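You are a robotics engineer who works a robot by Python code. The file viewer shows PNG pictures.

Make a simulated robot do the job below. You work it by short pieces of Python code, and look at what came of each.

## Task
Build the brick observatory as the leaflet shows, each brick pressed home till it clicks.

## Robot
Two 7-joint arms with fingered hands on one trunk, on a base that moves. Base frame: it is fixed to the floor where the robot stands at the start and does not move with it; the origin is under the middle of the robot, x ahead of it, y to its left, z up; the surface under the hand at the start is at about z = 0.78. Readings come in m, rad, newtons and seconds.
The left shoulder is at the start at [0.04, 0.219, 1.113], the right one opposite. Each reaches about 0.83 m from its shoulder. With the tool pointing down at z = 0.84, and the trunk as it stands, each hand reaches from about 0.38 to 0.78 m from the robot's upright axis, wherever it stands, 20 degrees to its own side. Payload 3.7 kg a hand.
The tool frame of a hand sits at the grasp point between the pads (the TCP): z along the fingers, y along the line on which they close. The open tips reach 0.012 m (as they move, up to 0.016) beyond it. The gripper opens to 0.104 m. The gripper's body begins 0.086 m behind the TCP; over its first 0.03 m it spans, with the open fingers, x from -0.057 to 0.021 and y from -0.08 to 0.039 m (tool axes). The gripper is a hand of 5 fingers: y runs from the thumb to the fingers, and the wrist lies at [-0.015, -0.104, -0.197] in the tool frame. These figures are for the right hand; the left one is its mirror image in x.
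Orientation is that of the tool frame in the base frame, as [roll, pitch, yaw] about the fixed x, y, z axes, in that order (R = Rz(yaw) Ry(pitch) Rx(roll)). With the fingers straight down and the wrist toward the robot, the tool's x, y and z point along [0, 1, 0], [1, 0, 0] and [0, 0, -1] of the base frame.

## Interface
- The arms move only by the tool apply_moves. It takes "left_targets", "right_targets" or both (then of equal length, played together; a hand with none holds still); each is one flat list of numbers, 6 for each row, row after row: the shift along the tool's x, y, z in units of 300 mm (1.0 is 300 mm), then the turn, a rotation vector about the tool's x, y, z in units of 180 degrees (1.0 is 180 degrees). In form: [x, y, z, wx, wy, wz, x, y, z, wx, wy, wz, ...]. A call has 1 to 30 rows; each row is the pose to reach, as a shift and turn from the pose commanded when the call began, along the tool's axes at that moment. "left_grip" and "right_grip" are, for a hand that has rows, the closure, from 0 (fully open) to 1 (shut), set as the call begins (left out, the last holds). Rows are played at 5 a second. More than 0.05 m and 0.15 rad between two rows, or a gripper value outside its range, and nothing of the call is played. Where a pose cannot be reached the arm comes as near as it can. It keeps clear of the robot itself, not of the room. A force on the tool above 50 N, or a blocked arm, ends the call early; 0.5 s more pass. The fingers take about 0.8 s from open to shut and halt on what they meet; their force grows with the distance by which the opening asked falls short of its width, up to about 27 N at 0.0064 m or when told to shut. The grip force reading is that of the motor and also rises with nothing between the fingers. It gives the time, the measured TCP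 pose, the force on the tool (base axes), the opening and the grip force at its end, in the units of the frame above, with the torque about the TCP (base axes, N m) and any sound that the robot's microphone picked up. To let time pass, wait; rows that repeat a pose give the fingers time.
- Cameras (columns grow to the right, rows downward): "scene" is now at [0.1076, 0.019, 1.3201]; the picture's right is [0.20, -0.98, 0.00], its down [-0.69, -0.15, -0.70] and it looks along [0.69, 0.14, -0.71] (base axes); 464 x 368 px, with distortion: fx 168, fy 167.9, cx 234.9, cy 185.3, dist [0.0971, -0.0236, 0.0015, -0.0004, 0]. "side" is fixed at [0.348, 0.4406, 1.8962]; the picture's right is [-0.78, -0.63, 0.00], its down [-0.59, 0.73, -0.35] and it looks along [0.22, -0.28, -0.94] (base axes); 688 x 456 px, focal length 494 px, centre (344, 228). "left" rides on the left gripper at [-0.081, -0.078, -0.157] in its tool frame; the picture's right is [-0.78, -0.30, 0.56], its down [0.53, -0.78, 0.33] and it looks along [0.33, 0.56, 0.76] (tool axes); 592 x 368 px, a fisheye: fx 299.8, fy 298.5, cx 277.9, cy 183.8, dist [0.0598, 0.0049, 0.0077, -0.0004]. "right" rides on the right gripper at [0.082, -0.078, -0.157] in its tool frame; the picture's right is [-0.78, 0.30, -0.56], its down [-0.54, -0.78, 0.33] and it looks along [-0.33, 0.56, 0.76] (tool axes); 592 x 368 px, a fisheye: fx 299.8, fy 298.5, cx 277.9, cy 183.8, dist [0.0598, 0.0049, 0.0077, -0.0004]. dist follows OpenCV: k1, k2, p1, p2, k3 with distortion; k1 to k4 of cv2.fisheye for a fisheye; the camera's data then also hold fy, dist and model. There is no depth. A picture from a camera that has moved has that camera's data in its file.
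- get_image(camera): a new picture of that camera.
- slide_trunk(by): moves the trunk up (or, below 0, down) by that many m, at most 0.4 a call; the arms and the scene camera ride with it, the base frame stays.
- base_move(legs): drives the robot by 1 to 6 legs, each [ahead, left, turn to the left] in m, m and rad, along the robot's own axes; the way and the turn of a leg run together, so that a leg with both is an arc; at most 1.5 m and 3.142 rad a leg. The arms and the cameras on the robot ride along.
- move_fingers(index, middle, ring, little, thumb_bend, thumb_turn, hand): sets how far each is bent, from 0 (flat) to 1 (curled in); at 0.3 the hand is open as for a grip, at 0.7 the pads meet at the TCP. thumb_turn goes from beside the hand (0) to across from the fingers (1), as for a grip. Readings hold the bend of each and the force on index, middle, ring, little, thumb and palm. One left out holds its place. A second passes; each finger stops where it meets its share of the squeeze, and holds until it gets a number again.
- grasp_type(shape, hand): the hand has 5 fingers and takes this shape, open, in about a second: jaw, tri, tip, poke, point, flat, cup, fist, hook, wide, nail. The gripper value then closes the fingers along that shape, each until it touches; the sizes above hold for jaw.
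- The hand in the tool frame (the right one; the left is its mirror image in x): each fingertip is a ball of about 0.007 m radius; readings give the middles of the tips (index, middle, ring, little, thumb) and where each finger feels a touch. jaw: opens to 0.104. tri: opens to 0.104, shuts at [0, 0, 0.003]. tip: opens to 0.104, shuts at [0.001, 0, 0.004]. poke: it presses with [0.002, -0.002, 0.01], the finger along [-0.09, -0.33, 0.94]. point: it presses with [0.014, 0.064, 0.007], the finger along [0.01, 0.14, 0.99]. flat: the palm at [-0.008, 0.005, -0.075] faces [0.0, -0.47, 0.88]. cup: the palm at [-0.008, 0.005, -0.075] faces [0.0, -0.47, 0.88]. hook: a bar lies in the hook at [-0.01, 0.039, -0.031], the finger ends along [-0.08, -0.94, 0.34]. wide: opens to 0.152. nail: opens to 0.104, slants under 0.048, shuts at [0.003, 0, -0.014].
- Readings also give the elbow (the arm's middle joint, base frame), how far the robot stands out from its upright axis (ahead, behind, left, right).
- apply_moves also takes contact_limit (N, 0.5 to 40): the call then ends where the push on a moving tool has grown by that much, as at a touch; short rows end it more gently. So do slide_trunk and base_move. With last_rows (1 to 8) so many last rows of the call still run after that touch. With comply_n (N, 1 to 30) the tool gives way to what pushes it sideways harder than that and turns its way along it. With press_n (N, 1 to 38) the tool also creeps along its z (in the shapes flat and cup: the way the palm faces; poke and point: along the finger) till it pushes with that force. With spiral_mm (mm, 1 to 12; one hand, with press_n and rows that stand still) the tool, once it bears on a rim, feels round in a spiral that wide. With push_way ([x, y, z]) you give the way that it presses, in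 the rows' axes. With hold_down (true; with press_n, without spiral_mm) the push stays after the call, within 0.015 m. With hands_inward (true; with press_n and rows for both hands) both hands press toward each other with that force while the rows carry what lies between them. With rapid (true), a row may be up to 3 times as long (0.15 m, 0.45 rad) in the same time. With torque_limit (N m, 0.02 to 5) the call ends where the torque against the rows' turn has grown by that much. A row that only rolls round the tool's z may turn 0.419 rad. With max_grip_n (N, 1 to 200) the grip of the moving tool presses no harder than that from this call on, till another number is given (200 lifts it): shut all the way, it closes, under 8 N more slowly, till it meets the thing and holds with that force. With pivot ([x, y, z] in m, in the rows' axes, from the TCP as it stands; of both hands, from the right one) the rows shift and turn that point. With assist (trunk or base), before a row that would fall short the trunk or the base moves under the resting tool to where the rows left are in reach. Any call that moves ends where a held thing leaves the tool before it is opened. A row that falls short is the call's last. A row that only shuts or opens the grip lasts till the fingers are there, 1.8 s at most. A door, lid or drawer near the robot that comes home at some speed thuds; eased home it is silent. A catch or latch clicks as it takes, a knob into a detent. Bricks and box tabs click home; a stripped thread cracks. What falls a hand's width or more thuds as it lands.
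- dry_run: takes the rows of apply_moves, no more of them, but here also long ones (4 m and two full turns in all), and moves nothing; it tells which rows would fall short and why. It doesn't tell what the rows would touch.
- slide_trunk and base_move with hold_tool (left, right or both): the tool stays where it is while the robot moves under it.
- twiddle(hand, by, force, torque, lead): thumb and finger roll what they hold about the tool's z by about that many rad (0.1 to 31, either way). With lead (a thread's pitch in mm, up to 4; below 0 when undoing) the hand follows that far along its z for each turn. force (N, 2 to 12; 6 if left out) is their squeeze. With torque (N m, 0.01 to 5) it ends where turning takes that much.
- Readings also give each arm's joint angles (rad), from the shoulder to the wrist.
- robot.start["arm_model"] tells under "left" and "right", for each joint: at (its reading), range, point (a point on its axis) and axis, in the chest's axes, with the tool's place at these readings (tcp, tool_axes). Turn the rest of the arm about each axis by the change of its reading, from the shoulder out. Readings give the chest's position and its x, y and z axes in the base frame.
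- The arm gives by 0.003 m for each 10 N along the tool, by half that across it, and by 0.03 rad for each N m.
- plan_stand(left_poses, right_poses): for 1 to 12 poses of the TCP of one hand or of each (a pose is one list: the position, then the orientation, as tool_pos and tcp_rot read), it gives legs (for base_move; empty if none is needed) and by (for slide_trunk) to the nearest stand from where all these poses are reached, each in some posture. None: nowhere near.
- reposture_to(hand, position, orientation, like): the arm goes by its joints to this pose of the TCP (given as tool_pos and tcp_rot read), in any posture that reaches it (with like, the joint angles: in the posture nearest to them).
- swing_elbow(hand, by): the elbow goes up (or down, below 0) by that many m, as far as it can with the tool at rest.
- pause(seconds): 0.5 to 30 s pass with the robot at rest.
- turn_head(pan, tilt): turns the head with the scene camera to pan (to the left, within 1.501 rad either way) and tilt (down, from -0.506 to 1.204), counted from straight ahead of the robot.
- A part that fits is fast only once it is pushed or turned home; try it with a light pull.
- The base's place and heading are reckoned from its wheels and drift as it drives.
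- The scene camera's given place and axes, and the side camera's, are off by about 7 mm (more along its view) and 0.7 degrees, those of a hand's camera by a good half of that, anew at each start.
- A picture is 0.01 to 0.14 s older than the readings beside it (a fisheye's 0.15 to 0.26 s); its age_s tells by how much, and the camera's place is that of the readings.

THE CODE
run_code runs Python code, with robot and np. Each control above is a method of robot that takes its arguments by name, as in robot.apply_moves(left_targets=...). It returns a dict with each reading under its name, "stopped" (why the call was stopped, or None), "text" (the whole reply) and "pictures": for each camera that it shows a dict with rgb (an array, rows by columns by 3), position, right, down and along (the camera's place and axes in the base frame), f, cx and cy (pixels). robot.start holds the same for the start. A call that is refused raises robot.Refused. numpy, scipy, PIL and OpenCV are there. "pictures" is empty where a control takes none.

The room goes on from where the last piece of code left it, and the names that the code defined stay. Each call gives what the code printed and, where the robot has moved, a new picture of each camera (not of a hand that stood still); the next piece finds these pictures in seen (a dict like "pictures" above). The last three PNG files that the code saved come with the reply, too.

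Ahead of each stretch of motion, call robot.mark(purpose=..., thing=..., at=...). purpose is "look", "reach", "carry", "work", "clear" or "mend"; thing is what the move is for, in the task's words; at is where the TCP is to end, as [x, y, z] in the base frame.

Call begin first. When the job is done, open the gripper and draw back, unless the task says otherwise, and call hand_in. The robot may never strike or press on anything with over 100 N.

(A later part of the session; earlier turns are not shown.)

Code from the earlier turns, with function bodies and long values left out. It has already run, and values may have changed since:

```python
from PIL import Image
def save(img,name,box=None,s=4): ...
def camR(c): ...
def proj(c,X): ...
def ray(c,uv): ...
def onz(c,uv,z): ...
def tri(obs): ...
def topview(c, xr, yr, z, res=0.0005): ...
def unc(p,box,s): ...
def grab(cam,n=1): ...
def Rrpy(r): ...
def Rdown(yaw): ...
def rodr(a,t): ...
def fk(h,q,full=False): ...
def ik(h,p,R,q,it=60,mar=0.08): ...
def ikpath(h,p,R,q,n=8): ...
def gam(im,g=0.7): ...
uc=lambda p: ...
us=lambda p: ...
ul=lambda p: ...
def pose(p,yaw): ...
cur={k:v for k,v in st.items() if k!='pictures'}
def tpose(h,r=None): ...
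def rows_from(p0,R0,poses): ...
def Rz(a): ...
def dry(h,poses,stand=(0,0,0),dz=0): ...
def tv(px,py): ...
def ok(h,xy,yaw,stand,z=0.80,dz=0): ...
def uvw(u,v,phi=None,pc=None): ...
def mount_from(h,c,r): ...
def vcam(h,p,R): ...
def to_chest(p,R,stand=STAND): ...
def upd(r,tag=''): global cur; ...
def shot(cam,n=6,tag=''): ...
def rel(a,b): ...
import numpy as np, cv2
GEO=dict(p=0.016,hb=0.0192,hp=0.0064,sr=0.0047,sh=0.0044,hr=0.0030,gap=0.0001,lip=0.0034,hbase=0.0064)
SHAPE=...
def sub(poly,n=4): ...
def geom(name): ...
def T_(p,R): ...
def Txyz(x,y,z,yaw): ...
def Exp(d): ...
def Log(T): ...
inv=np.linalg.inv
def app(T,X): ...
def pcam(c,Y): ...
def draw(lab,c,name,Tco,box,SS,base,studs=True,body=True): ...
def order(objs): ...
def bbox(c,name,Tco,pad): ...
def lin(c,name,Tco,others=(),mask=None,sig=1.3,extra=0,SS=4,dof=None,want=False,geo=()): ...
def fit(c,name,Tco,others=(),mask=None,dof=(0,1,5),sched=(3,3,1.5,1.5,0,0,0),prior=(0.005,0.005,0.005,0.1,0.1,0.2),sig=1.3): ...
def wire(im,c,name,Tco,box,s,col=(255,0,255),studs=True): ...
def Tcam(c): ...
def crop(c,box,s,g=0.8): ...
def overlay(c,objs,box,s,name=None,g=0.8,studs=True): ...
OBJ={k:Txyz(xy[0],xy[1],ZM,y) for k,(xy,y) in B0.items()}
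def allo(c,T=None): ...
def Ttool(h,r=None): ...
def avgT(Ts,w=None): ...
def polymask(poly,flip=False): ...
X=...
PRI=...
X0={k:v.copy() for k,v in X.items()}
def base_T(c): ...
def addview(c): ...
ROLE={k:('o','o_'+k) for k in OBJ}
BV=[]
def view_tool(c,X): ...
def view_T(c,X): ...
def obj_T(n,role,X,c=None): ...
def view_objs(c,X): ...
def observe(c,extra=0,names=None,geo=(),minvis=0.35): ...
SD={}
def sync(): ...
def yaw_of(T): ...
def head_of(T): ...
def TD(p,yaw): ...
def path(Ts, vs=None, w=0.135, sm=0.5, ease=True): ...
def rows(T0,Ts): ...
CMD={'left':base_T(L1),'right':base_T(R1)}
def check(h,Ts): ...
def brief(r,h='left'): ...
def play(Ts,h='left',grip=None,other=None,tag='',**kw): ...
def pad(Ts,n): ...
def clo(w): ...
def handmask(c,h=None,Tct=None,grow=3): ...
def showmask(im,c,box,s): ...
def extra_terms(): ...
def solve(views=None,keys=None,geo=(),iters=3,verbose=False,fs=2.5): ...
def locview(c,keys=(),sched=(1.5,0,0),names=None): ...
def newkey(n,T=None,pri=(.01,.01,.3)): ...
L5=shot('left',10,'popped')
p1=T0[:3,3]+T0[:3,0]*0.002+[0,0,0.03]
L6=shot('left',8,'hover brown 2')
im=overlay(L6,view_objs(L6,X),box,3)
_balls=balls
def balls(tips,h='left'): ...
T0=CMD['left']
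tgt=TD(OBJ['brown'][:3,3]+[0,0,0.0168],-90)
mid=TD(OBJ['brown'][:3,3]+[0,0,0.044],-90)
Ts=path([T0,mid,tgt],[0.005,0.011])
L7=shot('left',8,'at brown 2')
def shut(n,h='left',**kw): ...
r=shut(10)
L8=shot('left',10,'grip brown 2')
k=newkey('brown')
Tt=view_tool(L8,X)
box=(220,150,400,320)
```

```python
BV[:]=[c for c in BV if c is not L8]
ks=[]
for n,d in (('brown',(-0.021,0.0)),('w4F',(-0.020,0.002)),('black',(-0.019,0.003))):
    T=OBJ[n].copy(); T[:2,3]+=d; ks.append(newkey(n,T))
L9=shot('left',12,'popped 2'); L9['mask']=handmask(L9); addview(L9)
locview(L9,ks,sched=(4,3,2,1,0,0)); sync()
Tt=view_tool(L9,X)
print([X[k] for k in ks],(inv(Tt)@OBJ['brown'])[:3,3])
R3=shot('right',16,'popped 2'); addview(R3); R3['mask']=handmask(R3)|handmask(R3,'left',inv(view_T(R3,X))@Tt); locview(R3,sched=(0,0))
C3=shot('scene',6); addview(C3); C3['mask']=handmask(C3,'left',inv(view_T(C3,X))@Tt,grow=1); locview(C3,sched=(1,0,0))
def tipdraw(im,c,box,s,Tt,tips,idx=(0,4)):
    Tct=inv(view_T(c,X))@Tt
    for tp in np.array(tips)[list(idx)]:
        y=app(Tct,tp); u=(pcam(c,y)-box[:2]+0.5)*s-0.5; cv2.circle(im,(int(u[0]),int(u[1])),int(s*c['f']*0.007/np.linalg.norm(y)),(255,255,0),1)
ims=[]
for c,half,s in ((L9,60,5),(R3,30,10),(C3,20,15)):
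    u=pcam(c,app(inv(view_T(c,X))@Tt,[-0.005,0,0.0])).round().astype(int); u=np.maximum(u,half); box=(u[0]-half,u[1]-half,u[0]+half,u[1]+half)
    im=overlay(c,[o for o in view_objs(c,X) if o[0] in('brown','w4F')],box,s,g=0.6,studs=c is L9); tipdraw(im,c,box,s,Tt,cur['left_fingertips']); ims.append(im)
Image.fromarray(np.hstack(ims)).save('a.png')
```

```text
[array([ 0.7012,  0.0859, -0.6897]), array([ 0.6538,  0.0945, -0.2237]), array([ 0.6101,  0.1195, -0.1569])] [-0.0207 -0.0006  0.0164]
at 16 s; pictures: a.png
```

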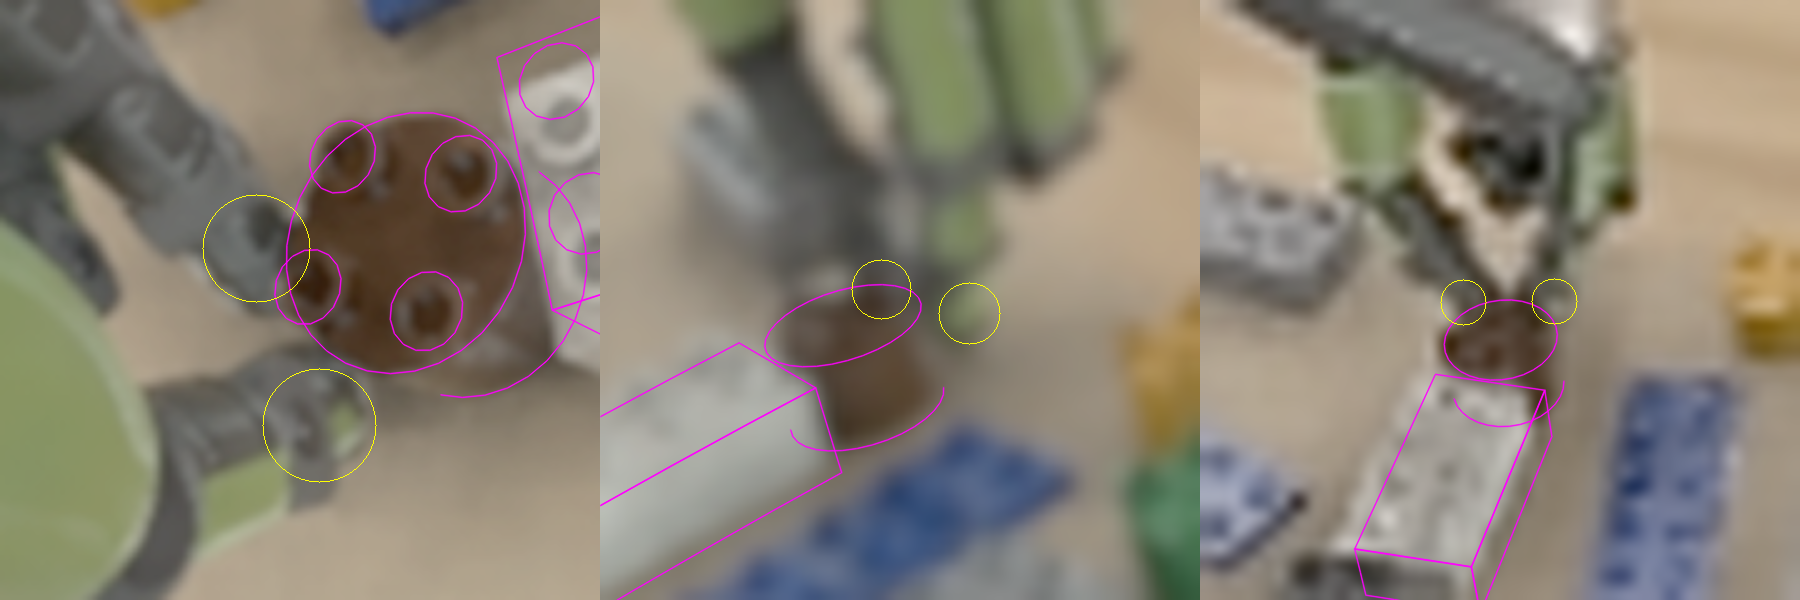

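```python
def search(c,n,rng_=0.012,step=0.004,yaws=(0,),extra=1.5):
    k=ROLE[n][1]; x0=X[k].copy(); best=[]
    for dx in np.arange(-rng_,rng_+1e-9,step):
        for dy in np.arange(-rng_,rng_+1e-9,step):
            for a in yaws:
                X[k][:]=x0+[dx,dy,np.radians(a)]; ob=view_objs(c,X); T=dict(ob)[n]
                o=lin(c,n,T,[x for x in ob if x[0]!=n],c.get('mask'),extra=extra,SS=2,dof=())
                if o: best.append((o['cost'],dx,dy,a))
    best.sort(); X[k][:]=x0+[best[0][1],best[0][2],np.radians(best[0][3])]; X0[k]=X[k].copy(); return best[0]
Tc=view_T(L9,X)
def pix2z(c,uv,z):
    Tc=view_T(c,X); d=Tc[:3,:3]@(camR(c).T@ray(c,uv)[0]); return Tc[:3,3]+d*(z-Tc[2,3])/d[2]
zt=X['z'][0]+0.0192
cs=[pix2z(L9,u,zt) for u in [(332,192),(440,152),(462,205),(344,241)]]; print(np.array(cs))
k=ROLE['w4F'][1]; m=np.mean(cs,0); d=cs[0]+cs[3]-cs[1]-cs[2]; X[k][:]=[m[0],m[1],np.arctan2(d[1],d[0])]; X0[k]=X[k].copy()
k=ROLE['black'][1]; X[k][:2]=pix2z(L9,(488,182),zt)[:2]; X0[k]=X[k].copy(); print(search(L9,'black',0,1,range(-40,50,10)))
locview(L9,ks,sched=(2,1,0,0)); sync(); print([X[k] for k in ks])
for c in (R3,C3): locview(c,sched=(0,))
box=(240,110,540,290); overlay(L9,view_objs(L9,X),box,4,'a.png',g=0.6);
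```

```text
[[0.6825 0.0765 0.8088]
 [0.6201 0.092  0.8088]
 [0.6268 0.1221 0.8088]
 [0.6885 0.1062 0.8088]]
(0.45556739424399645, np.float64(0.0), np.float64(0.0), 0)
[array([ 0.7009,  0.0862, -0.722 ]), array([ 0.6548,  0.0997, -0.2265]), array([ 0.6106,  0.12  , -0.164 ])]
at 16 s; pictures: a.png
```

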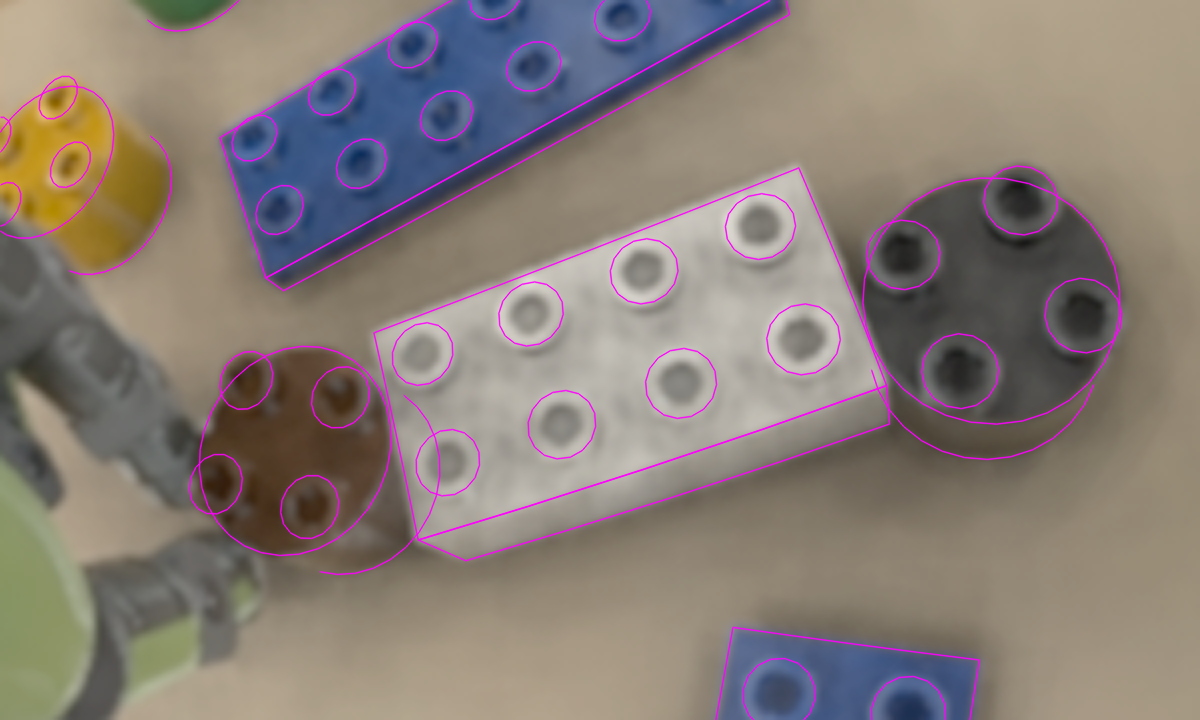

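```python
robot.mark(purpose='mend',thing='brown round brick',at=[float(x) for x in OBJ['brown'][:3,3]+[0,0,0.017]])
CMD['left']=view_tool(L9,X); T0=CMD['left']
tgt=TD(OBJ['brown'][:3,3]+[0,0,0.0163],-86.4)@Exp(np.array([-0.0007,0.0008,0,0,0,0]))
Ts=[T0,T0,T0]+path([T0,tgt],[0.006])
r=play(Ts,grip=clo(0.042),tag='around'); print(r['left_fingertips'])
L10=shot('left',8,'at brown 3'); L10['mask']=handmask(L10); k=newkey('brown'); addview(L10); locview(L10,[k],sched=(1,0,0)); sync()
Tt=view_tool(L10,X); print('brick in tool',(inv(Tt)@OBJ['brown'])[:3,3],'tool vs target',Log(inv(tgt)@Tt),X[k])
box=(220,150,400,320); im=overlay(L10,view_objs(L10,X),box,5,g=0.6); tipdraw(im,L10,box,5,Tt,cur['left_fingertips']); Image.fromarray(im).save('a.png')
```

```text
t 19.0 stop None p [0.7012 0.0854 0.8068] head -86.6 tilt 0.3 F [-0.5, 1.0, -0.2] M [-0.02, 0.01, 0.0] w 0.0402 gf 0.1 ff [0.0, 0.0, 0.0, 0.0, 0.1, 0.1]
   > left joints allow a turn about the tool's z of: [0.873, -2.443]
[[-0.0001, 0.0276, 0.0036], [0.009, -0.0045, -0.0475], [0.0246, -0.0068, -0.0551], [0.0362, -0.009, -0.0624], [-0.0007, -0.0294, 0.0043]]
brick in tool [-0.0025  0.0001  0.0176] tool vs target [ 0.0012 -0.0007 -0.0013  0.0008  0.0035  0.0054] [ 0.6989  0.086  -0.729 ]
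at 19 s; pictures: scene, left, side, a.png
```

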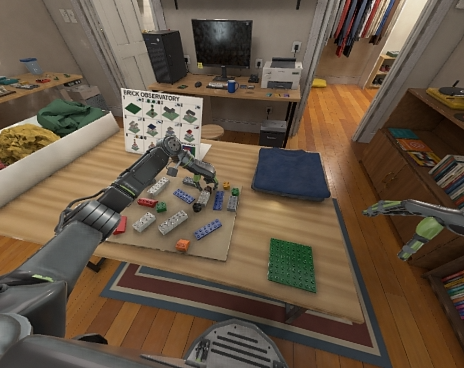

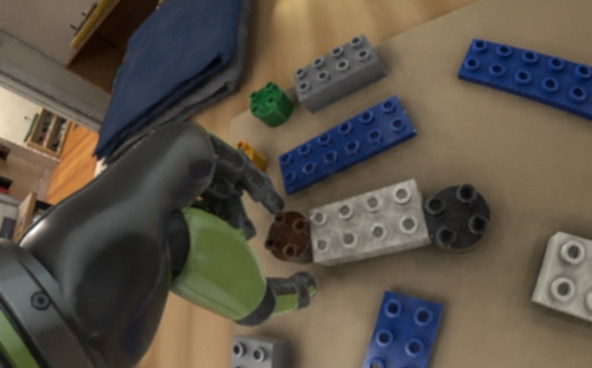

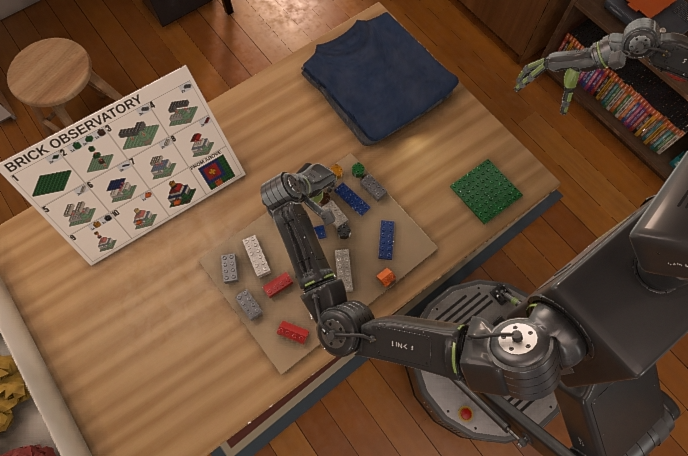

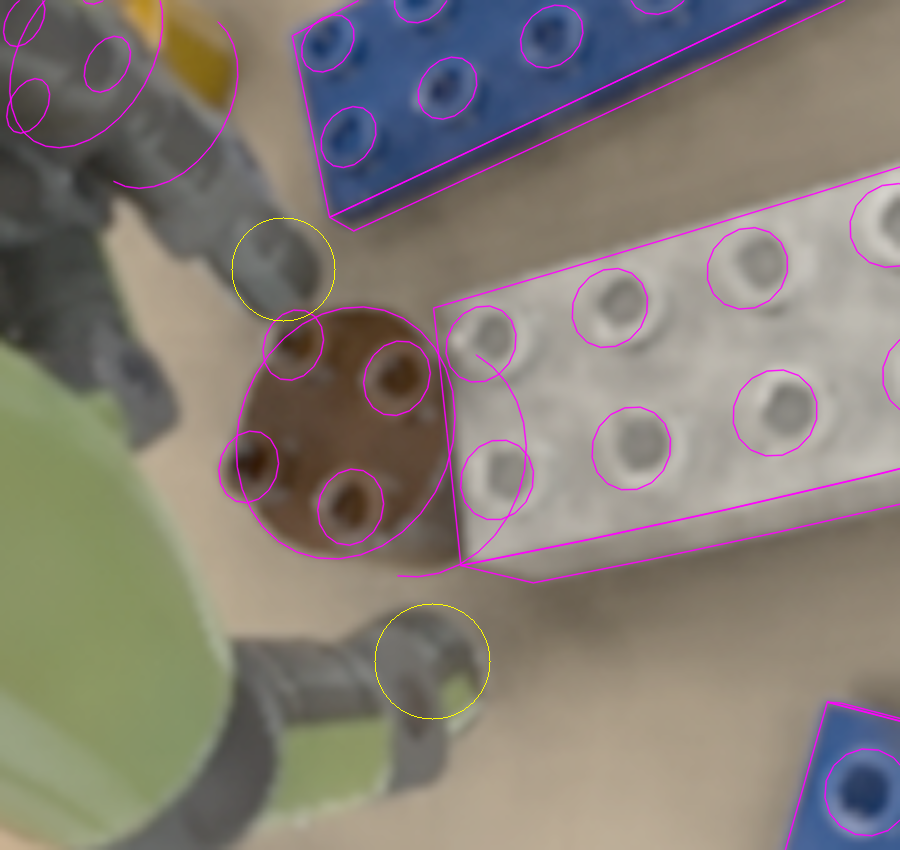

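```python
CMD['left']=Tt
tgt=Tt@Exp(np.array([-0.0038,0.0008,0.0012,0,0,0]))
r=play([tgt],tag='centre')
r=upd(robot.apply_moves(left_targets=[0]*6,left_grip=clo(0.030),max_grip_n=3)); brief(r); print(np.array(r['left_fingertips'])[[0,4]].tolist(),r['left_bend'])
L11=shot('left',8,'light grip'); L11['mask']=handmask(L11); k=newkey('brown'); newkey('w4F'); newkey('black'); addview(L11); locview(L11,[k,ROLE['w4F'][1],ROLE['black'][1]],sched=(2,1,0,0)); sync()
Tt=view_tool(L11,X); print('brick in tool',(inv(Tt)@OBJ['brown'])[:3,3],'tool vs target',Log(inv(tgt)@Tt),X[k])
box=(220,150,400,320); im=overlay(L11,view_objs(L11,X),box,5,g=0.6); tipdraw(im,L11,box,5,Tt,cur['left_fingertips']); Image.fromarray(im).save('a.png')
```

```text
t 19.5 stop None p [0.6975 0.0839 0.8067] head -86.6 tilt 0.3 F [0.2, -0.6, 0.1] M [-0.01, 0.03, 0.0] w 0.0402 gf 0.0 ff [0.0, 0.0, 0.0, 0.0, 0.0, 0.0]
   > left joints allow a turn about the tool's z of: [0.873, -2.443]
t 20.4 stop None p [0.6978 0.0841 0.8067] head -86.6 tilt 0.3 F [0.6, 0.2, 0.6] M [0.02, -0.03, 0.0] w 0.0291 gf 2.0 ff [0.1, 0.0, 0.0, 0.0, 0.1, 0.1]
   > left_mean force: [0.09, -0.02, -0.16]
   > right_mean force: [-0.09, -0.33, 0.09]
   > left joints allow a turn about the tool's z of: [0.873, -2.443]
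[[-0.001, 0.0215, 0.0028], [0.0004, -0.0226, 0.0032]] [0.58, 0.94, 0.95, 0.96, 0.58, 1.0]
brick in tool [ 0.0014 -0.0011  0.0173] tool vs target [-0.0008  0.0003 -0.0008  0.0008  0.0008 -0.003 ] [ 0.6983  0.0861 -0.7599]
at 20 s; pictures: scene, left, side, a.png
```

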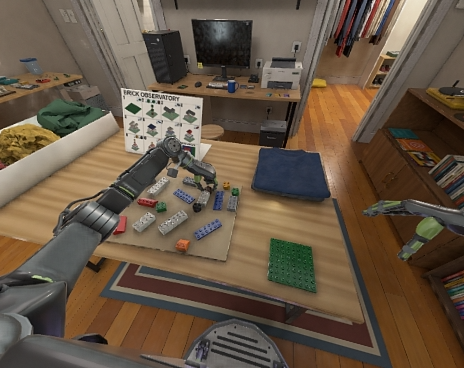

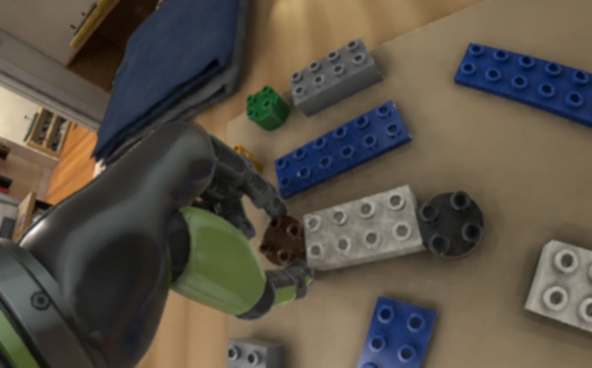

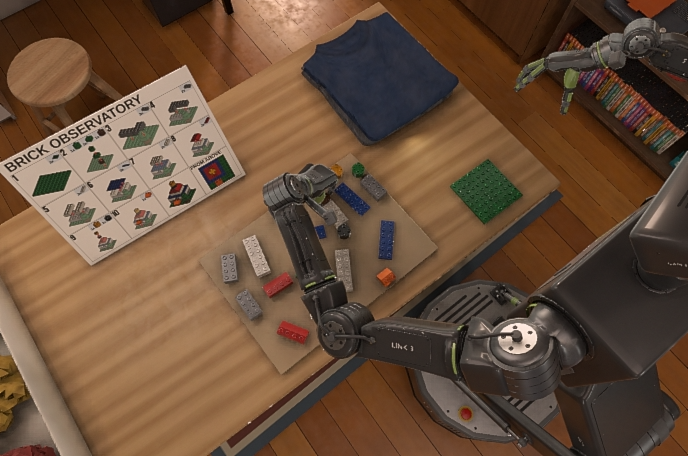

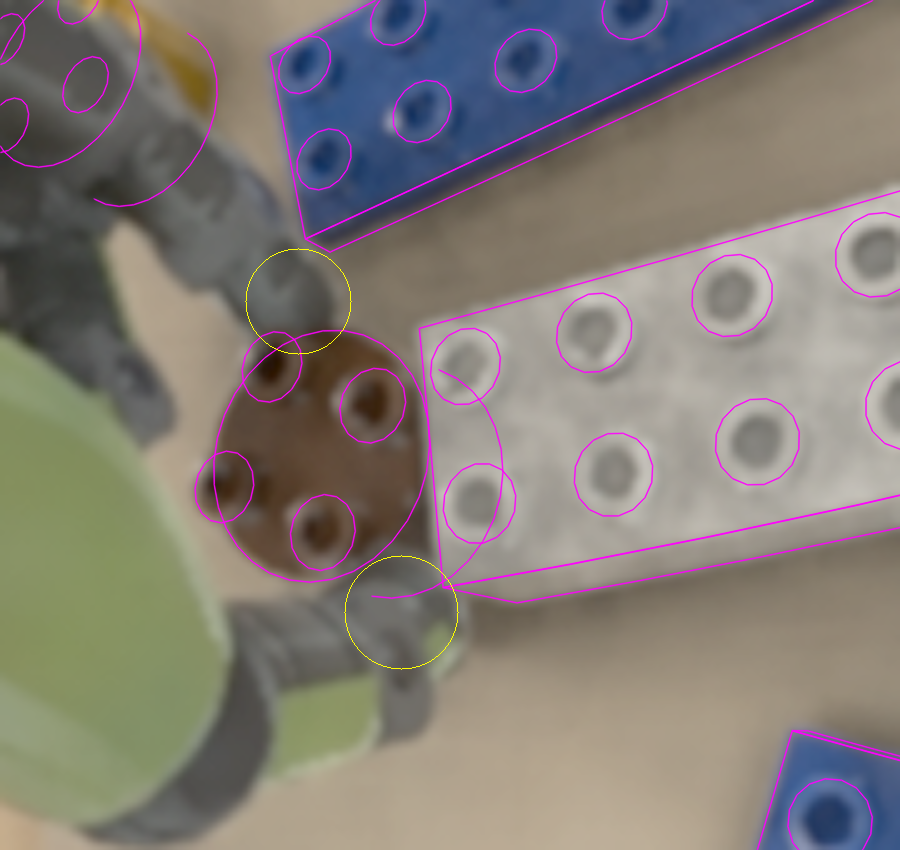

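```python
r=upd(robot.pause(seconds=0.6)); brief(r); print(np.array(r['left_fingertips'])[[0,4]].tolist(),r['left_bend'])
def look_held(n,tag='',others=(),sched=(1,0,0),s=4,box=(220,150,400,320),save_=True,nimg=8):
    c=shot('left',nimg,tag); c['mask']=handmask(c); k=newkey(n); addview(c); locview(c,[k]+[ROLE[o][1] for o in others],sched=sched); sync()
    Tt=view_tool(c,X); print('brick in tool',(inv(Tt)@OBJ[n])[:3,3],X[k],'yaw %.1f'%yaw_of(OBJ[n]))
    if save_:
        im=overlay(c,view_objs(c,X),box,s,g=0.6); tipdraw(im,c,box,s,Tt,cur['left_fingertips']); Image.fromarray(im).save('a.png')
    return c,Tt
L12,Tt=look_held('brown')
```

```text
t 21.0 stop None p [0.6978 0.0839 0.8072] head -86.6 tilt 0.3 F [-0.1, -1.2, 1.7] M [0.02, 0.03, 0.01] w 0.0271 gf 1.3 ff [0.0, 0.0, 0.0, 0.1, 0.0, 0.1]
   > left_mean force: [-0.15, -0.5, 1.46]
   > right_mean force: [0.05, -0.06, 0.0]
[[-0.0011, 0.0204, 0.0042], [-0.0002, -0.0225, 0.0035]] [0.59, 0.95, 0.97, 0.98, 0.59, 1.0]
brick in tool [ 0.002  -0.0017  0.0178] [ 0.6988  0.0863 -0.7754] yaw -44.4
at 21 s; pictures: scene, side, a.png
```

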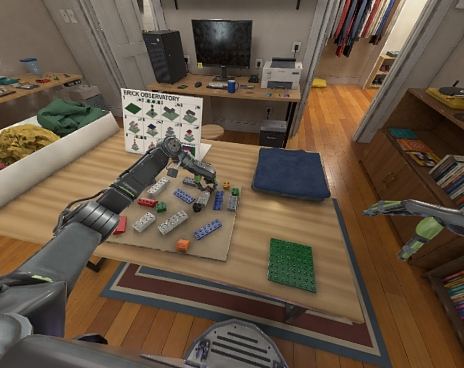

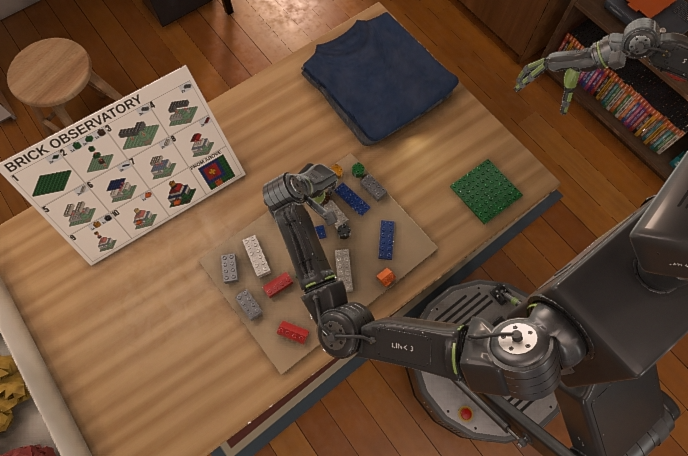

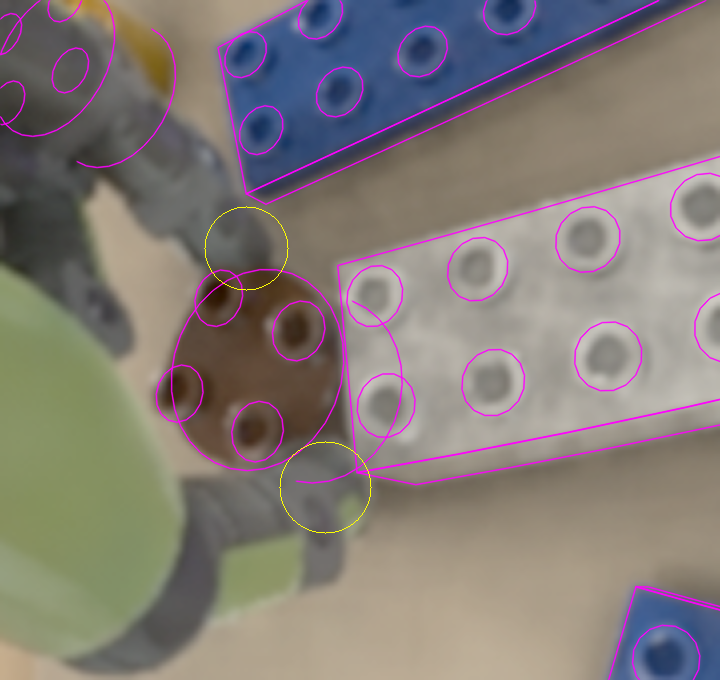

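```python
print([ln for ln in cur['text'].split('\n') if ln.startswith('left')])
robot.mark(purpose='carry',thing='brown round brick',at=[float(x) for x in list(uvw(7,1))+[0.805]])
CMD['left']=Tt; Tin=inv(Tt)@OBJ['brown']
tgt=T_(Tt[:3,3]+[0.003,0,0.014],Tt[:3,:3])
r=play(path([Tt,tgt],[0.008]),tag='lift'); print(np.array(r['left_fingertips'])[[0,4]].tolist(),r['left_bend'])
def hold(n,Tin,h='left',pri=(.002,.002,.001,.03,.03,.1)):
    k='h_%s_%d'%(n,len(X)); X[k]=Log(Tin); X0[k]=X[k].copy(); PRI[k]=list(pri); ROLE[n]=('h',k,h); return k
k=hold('brown',Tin)
L13=shot('left',10,'lifted'); L13['mask']=handmask(L13); addview(L13)
Rx=grab('right',16)
box=(220,150,400,320); a=overlay(L13,view_objs(L13,X),box,4,g=0.6); b=crop(Rx,(60,0,145,85),8,0.6)
Image.fromarray(np.hstack([a,b])).save('a.png')
```

```text
['left_tool_pos: [0.6978, 0.0839, 0.8072]', 'left_tcp_rot: [-3.141, -0.005, 0.06]', 'left_wrist_force: [-0.1, -1.2, 1.7]', 'left_mean force: [-0.15, -0.5, 1.46]', 'left_torque: [0.02, 0.03, 0.01]', 'left_grip_width: 0.0271', 'left_grip_force: 1.3', 'left_shape: tip', 'left_bend: [0.59, 0.95, 0.97, 0.98, 0.59, 1.0]', 'left_finger forces: [0.0, 0.0, 0.0, 0.1, 0.0, 0.1]', 'left_fingertips: [[-0.0011, 0.0204, 0.0042], [0.0088, -0.0034, -0.05], [0.0237, -0.0064, -0.0577], [0.0372, -0.0084, -0.0646], [-0.0002, -0.0225, 0.0035]]', 'left_joint angles: [0.915, 0.616, -0.67, 1.19, 1.438, -1.4, -1.004]', 'left_elbow: [0.4447, 0.3164, 0.9639]']
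t 22.4 stop stopped in row 4 (left hand): the held thing left the tool; the commanded pose is now the measured one p [0.6996 0.0846 0.8176] head -86.6 tilt 0.3 F [0.4, -0.2, 1.0] M [0.01, 0.0, 0.05] w 0.0284 gf 0.1 ff [0.1, 0.0, 0.0, 0.0, 0.0, 0.0]
   > left joints allow a turn about the tool's z of: [0.873, -2.443]
   > stopped in row 4 (left hand): the held thing left the tool; the commanded pose is now the measured one
[[-0.0005, 0.0223, 0.004], [0.0003, -0.0231, 0.0031]] [0.57, 0.93, 0.95, 0.96, 0.59, 1.0]
at 22 s; pictures: scene, left, side, a.png
```

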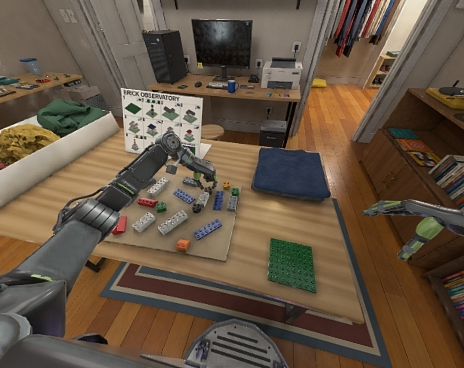

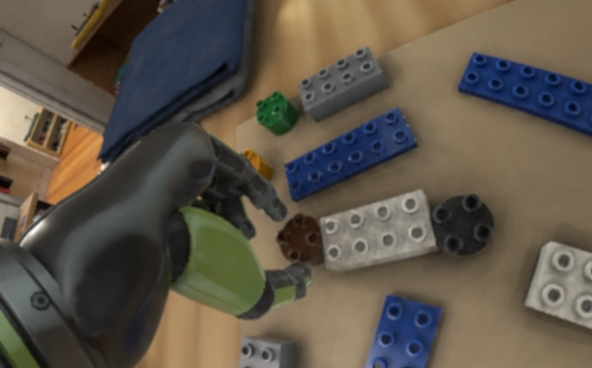

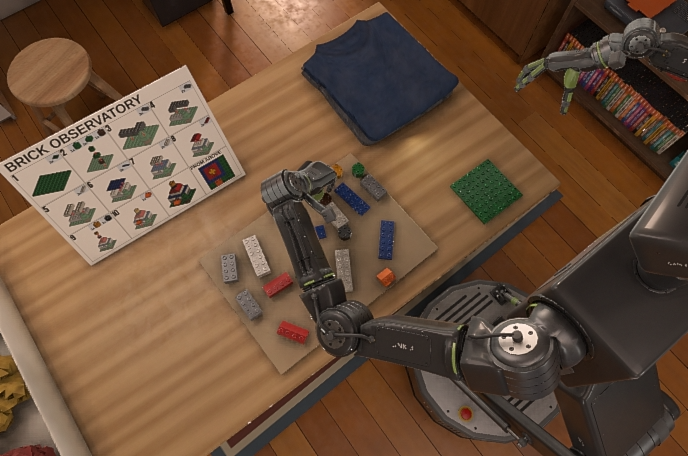

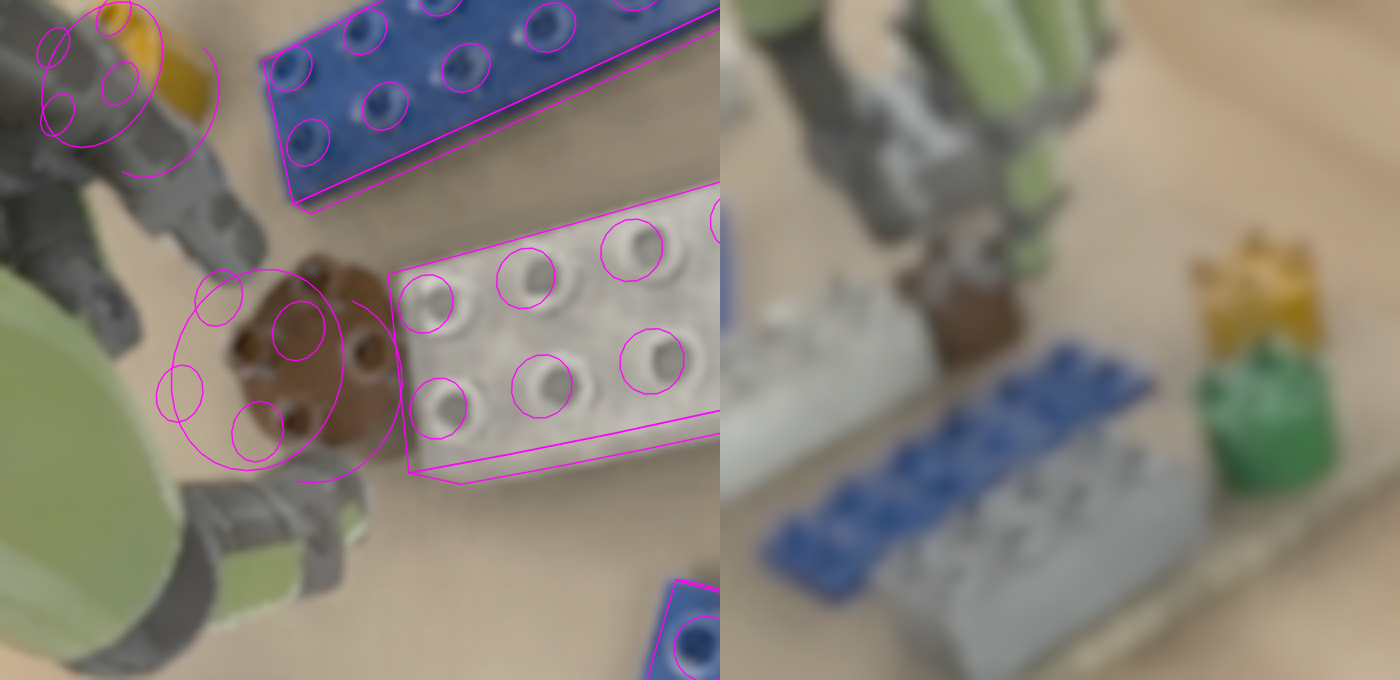

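```python
BV[:]=[c for c in BV if c is not L13]
T=OBJ['brown'].copy(); T=Txyz(T[0,3]-0.004,T[1,3],T[2,3],-66); k=newkey('brown',T); k2=newkey('w4F'); k3=newkey('black')
del L13['objs']; addview(L13); locview(L13,[k,k2,k3],sched=(2,1,0,0)); sync(); Tt=view_tool(L13,X)
print(X[k],yaw_of(OBJ['brown']),X[k2],X[k3],(inv(Tt)@OBJ['brown'])[:3,3])
R4=shot('right',30,'side look'); addview(R4); R4['mask']=handmask(R4)|handmask(R4,'left',inv(view_T(R4,X))@Tt); locview(R4,sched=(0,0))
C4=shot('scene',10); addview(C4); C4['mask']=handmask(C4,'left',inv(view_T(C4,X))@Tt,grow=1); locview(C4,sched=(1,0,0))
S4=shot('side',10); addview(S4); BV.pop()
ims=[];ims2=[]
for c,half,s in ((R4,25,12),(C4,15,20),(S4,20,15)):
    u=pcam(c,app(inv(view_T(c,X))@Tt,[0,0,0.0])).round().astype(int); u=np.maximum(u,half); box=(u[0]-half,u[1]-half,u[0]+half,u[1]+half)
    ims2.append(crop(c,box,s,0.7))
    im=overlay(c,[o for o in view_objs(c,X) if o[0] in('brown','w4F')],box,s,g=0.7,studs=True); tipdraw(im,c,box,s,Tt,cur['left_fingertips']); ims.append(im)
Image.fromarray(np.vstack([np.hstack(ims),np.hstack(ims2)])).resize((1500,1000)).save('a.png')
```

```text
[ 0.6944  0.0855 -1.2584] -72.10111071527001 [ 0.6499  0.1009 -0.2212] [ 0.6059  0.1217 -0.1942] [-0.0047 -0.0007  0.0285]
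at 22 s; pictures: a.png
```

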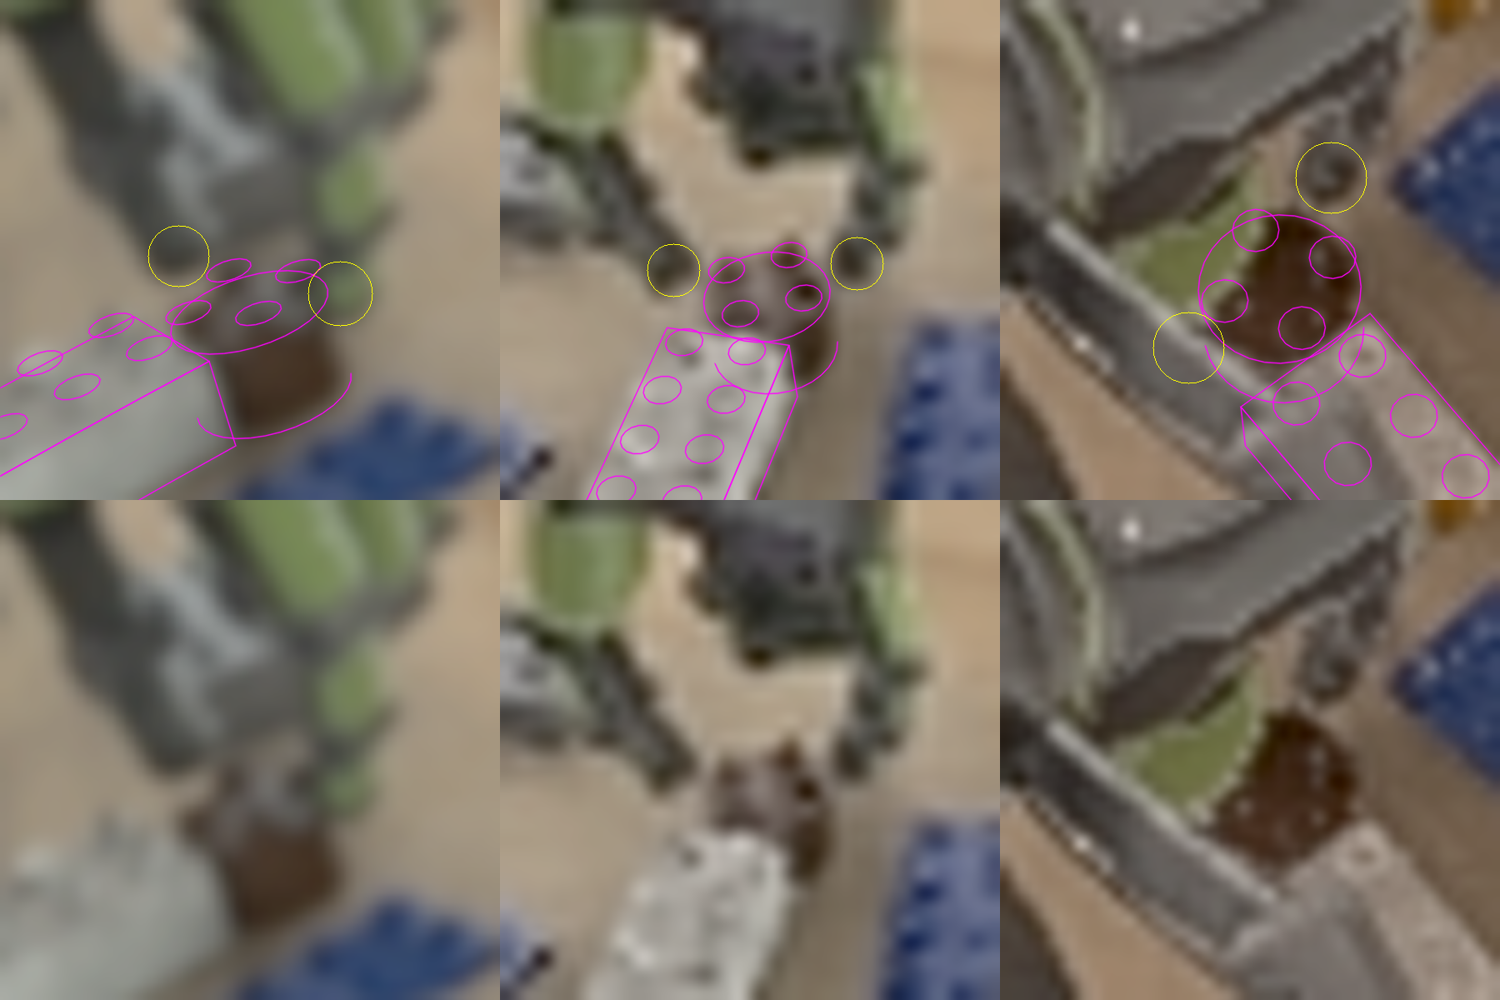

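```python
robot.mark(purpose='mend',thing='brown round brick',at=[float(x) for x in OBJ['brown'][:3,3]+[0,0,0.0123]])
CMD['left']=Tt; T0=Tt
tgt=TD(OBJ['brown'][:3,3]+[0,0,0.0123],-92)@Exp(np.array([-0.0010,0.0005,0,0,0,0]))
mid=T_(tgt[:3,3]+[0,0,0.016],tgt[:3,:3])
Ts=[T0]+path([T0,mid,tgt],[0.003,0.006])
r=play(Ts,grip=clo(0.0395),tag='deep'); print(np.array(r['left_fingertips'])[[0,4]].tolist())
L14,Tt=look_held('brown'); print(Log(inv(tgt)@Tt))
```

```text
t 24.8 stop None p [0.6941 0.0856 0.8025] head -91.8 tilt 0.3 F [0.6, 0.0, 0.2] M [-0.01, 0.01, 0.0] w 0.0359 gf 0.1 ff [0.0, 0.0, 0.0, 0.0, 0.0, 0.0]
   > left joints allow a turn about the tool's z of: [0.873, -3.84]
[[-0.0003, 0.026, 0.0035], [0.0005, -0.0282, 0.0036]]
brick in tool [ 0.0011 -0.0002  0.0136] [ 0.6944  0.0856 -1.2711] yaw -72.8
[-0.0001 -0.0004 -0.0013 -0.0024  0.0012  0.0002]
at 25 s; pictures: scene, left, side, a.png
```

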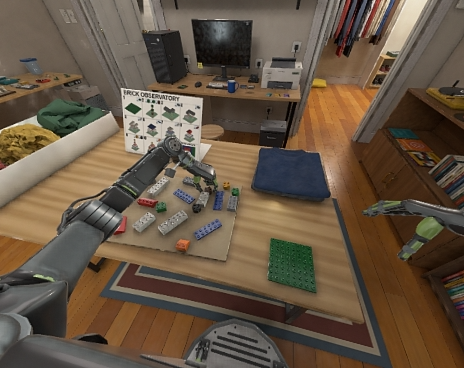

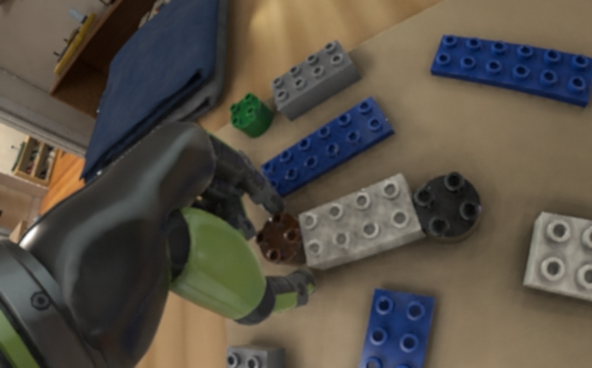

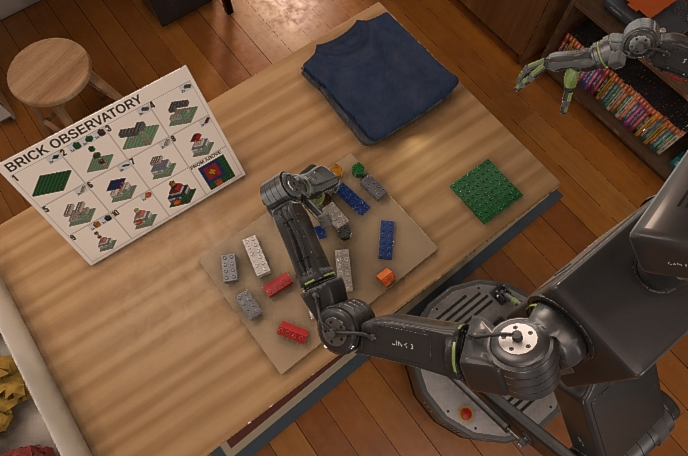

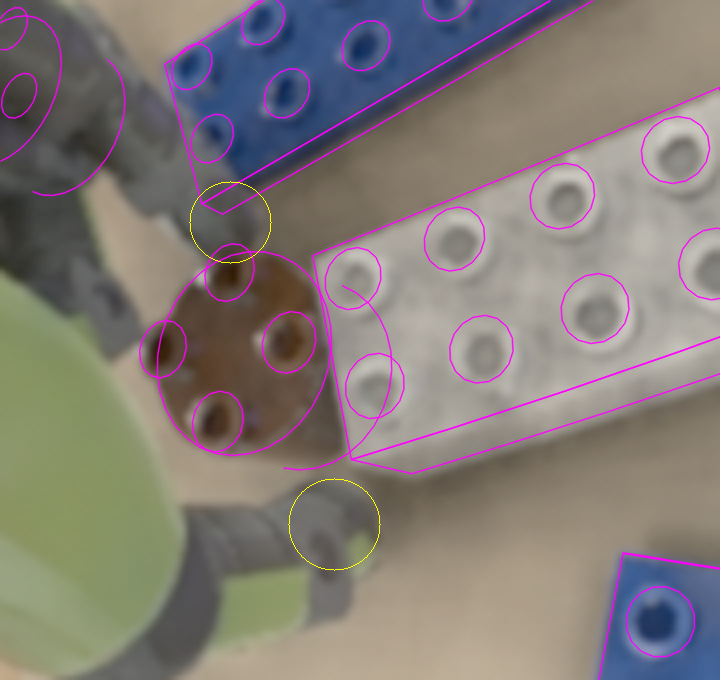

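```python
CMD['left']=Tt
tgt=Tt@Exp(np.array([0,0.0005,0.0015,0,0,0]))
r=play([tgt]*5,grip=clo(0.030),max_grip_n=3,tag='close'); print(np.array(r['left_fingertips'])[[0,4]].tolist(),r['left_bend'])
L15,Tt=look_held('brown'); print(Log(inv(tgt)@Tt))
```

```text
t 26.2 stop None p [0.6947 0.0845 0.8022] head -91.8 tilt 0.4 F [0.2, -0.2, 3.5] M [-0.03, -0.04, 0.02] w 0.0272 gf 1.0 ff [0.0, 0.0, 0.1, 0.0, 0.0, 0.0]
   > left_mean force: [0.63, 0.04, 1.73]
   > right_mean force: [-0.21, 0.03, -0.09]
   > left joints allow a turn about the tool's z of: [0.873, -2.443]
[[-0.0002, 0.0211, 0.0034], [-0.0004, -0.0223, 0.0027]] [0.59, 0.95, 0.97, 0.98, 0.59, 1.0]
brick in tool [-0.001  -0.0002  0.0114] [ 0.6926  0.0853 -1.3465] yaw -77.2
[ 0.0003 -0.0002  0.0007  0.0007  0.0016 -0.0016]
at 27 s; pictures: scene, left, side, a.png
```

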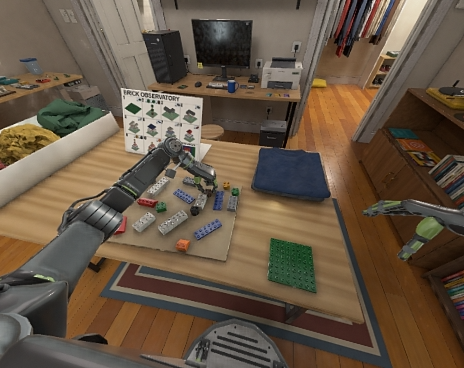

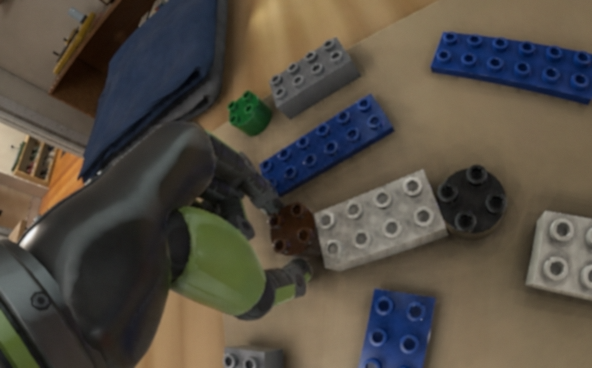

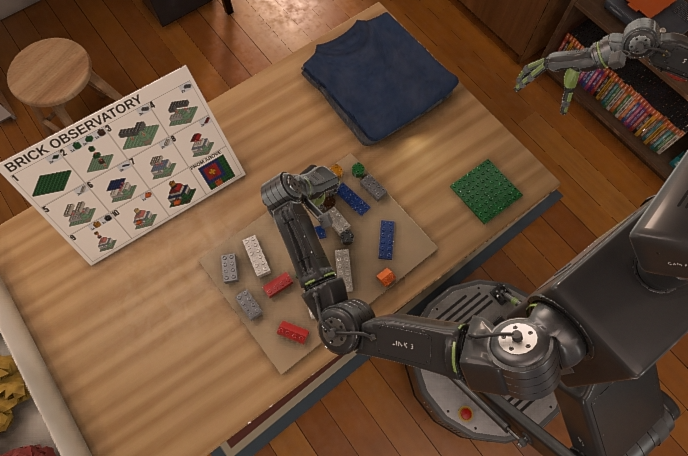

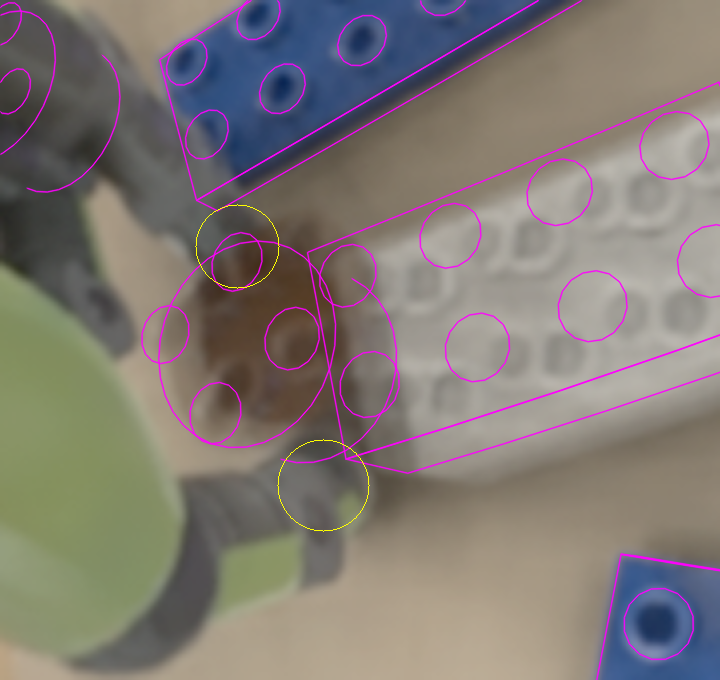

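```python
BV[:]=[c for c in BV if c is not L15]
L16=shot('left',8,'popped 4'); L16['mask']=handmask(L16); print(L16['sd'])
ks=[newkey(n) for n in ('brown','w4F','black')]; addview(L16)
def setrect(c,n,px):
    zt=X['z'][0]+GEO[SHAPE[n][3]]; cs=[pix2z(c,u,zt) for u in px]; m=np.mean(cs,0); d=cs[0]+cs[3]-cs[1]-cs[2]
    k=ROLE[n][1]; X[k][:]=[m[0],m[1],np.arctan2(d[1],d[0])]; X0[k]=X[k].copy()
def setround(c,n,px):
    k=ROLE[n][1]; X[k][:2]=pix2z(c,px,X['z'][0]+0.0192)[:2]; X0[k]=X[k].copy(); return search(c,n,0,1,range(-40,50,10),extra=0)
setrect(L16,'w4F',[(315,213),(424,168),(447,225),(326,264)]); print(setround(L16,'brown',(291,230)),setround(L16,'black',(473,198)))
locview(L16,ks,sched=(2,1,0,0)); sync(); Tt=view_tool(L16,X)
print([X[k] for k in ks],(inv(Tt)@OBJ['brown'])[:3,3],Tt[:3,3])
print(robot.dry_run(left_targets=[0]*6)['text'])
box=(220,130,530,320); im=overlay(L16,view_objs(L16,X),box,4,g=0.6); tipdraw(im,L16,box,4,Tt,cur['left_fingertips']); Image.fromarray(im).save('a.png')
```

```text
3.370083808898926
(0.788976320511118, np.float64(0.0), np.float64(0.0), -20) (0.7905924474956272, np.float64(0.0), np.float64(0.0), 10)
[array([ 0.684 ,  0.0863, -1.72  ]), array([ 0.6398,  0.1083, -0.2234]), array([ 0.5951,  0.1265, -0.0567])] [-0.0094 -0.0007  0.011 ] [0.6934 0.0853 0.8006]
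every row is in reach
left fingertips at the last pose, as now bent (base frame): [[0.692, 0.064, 0.797], [0.703, 0.088, 0.85], [0.719, 0.091, 0.858], [0.73, 0.091, 0.864], [0.694, 0.104, 0.798]]
at 27 s; pictures: scene, side, a.png
```

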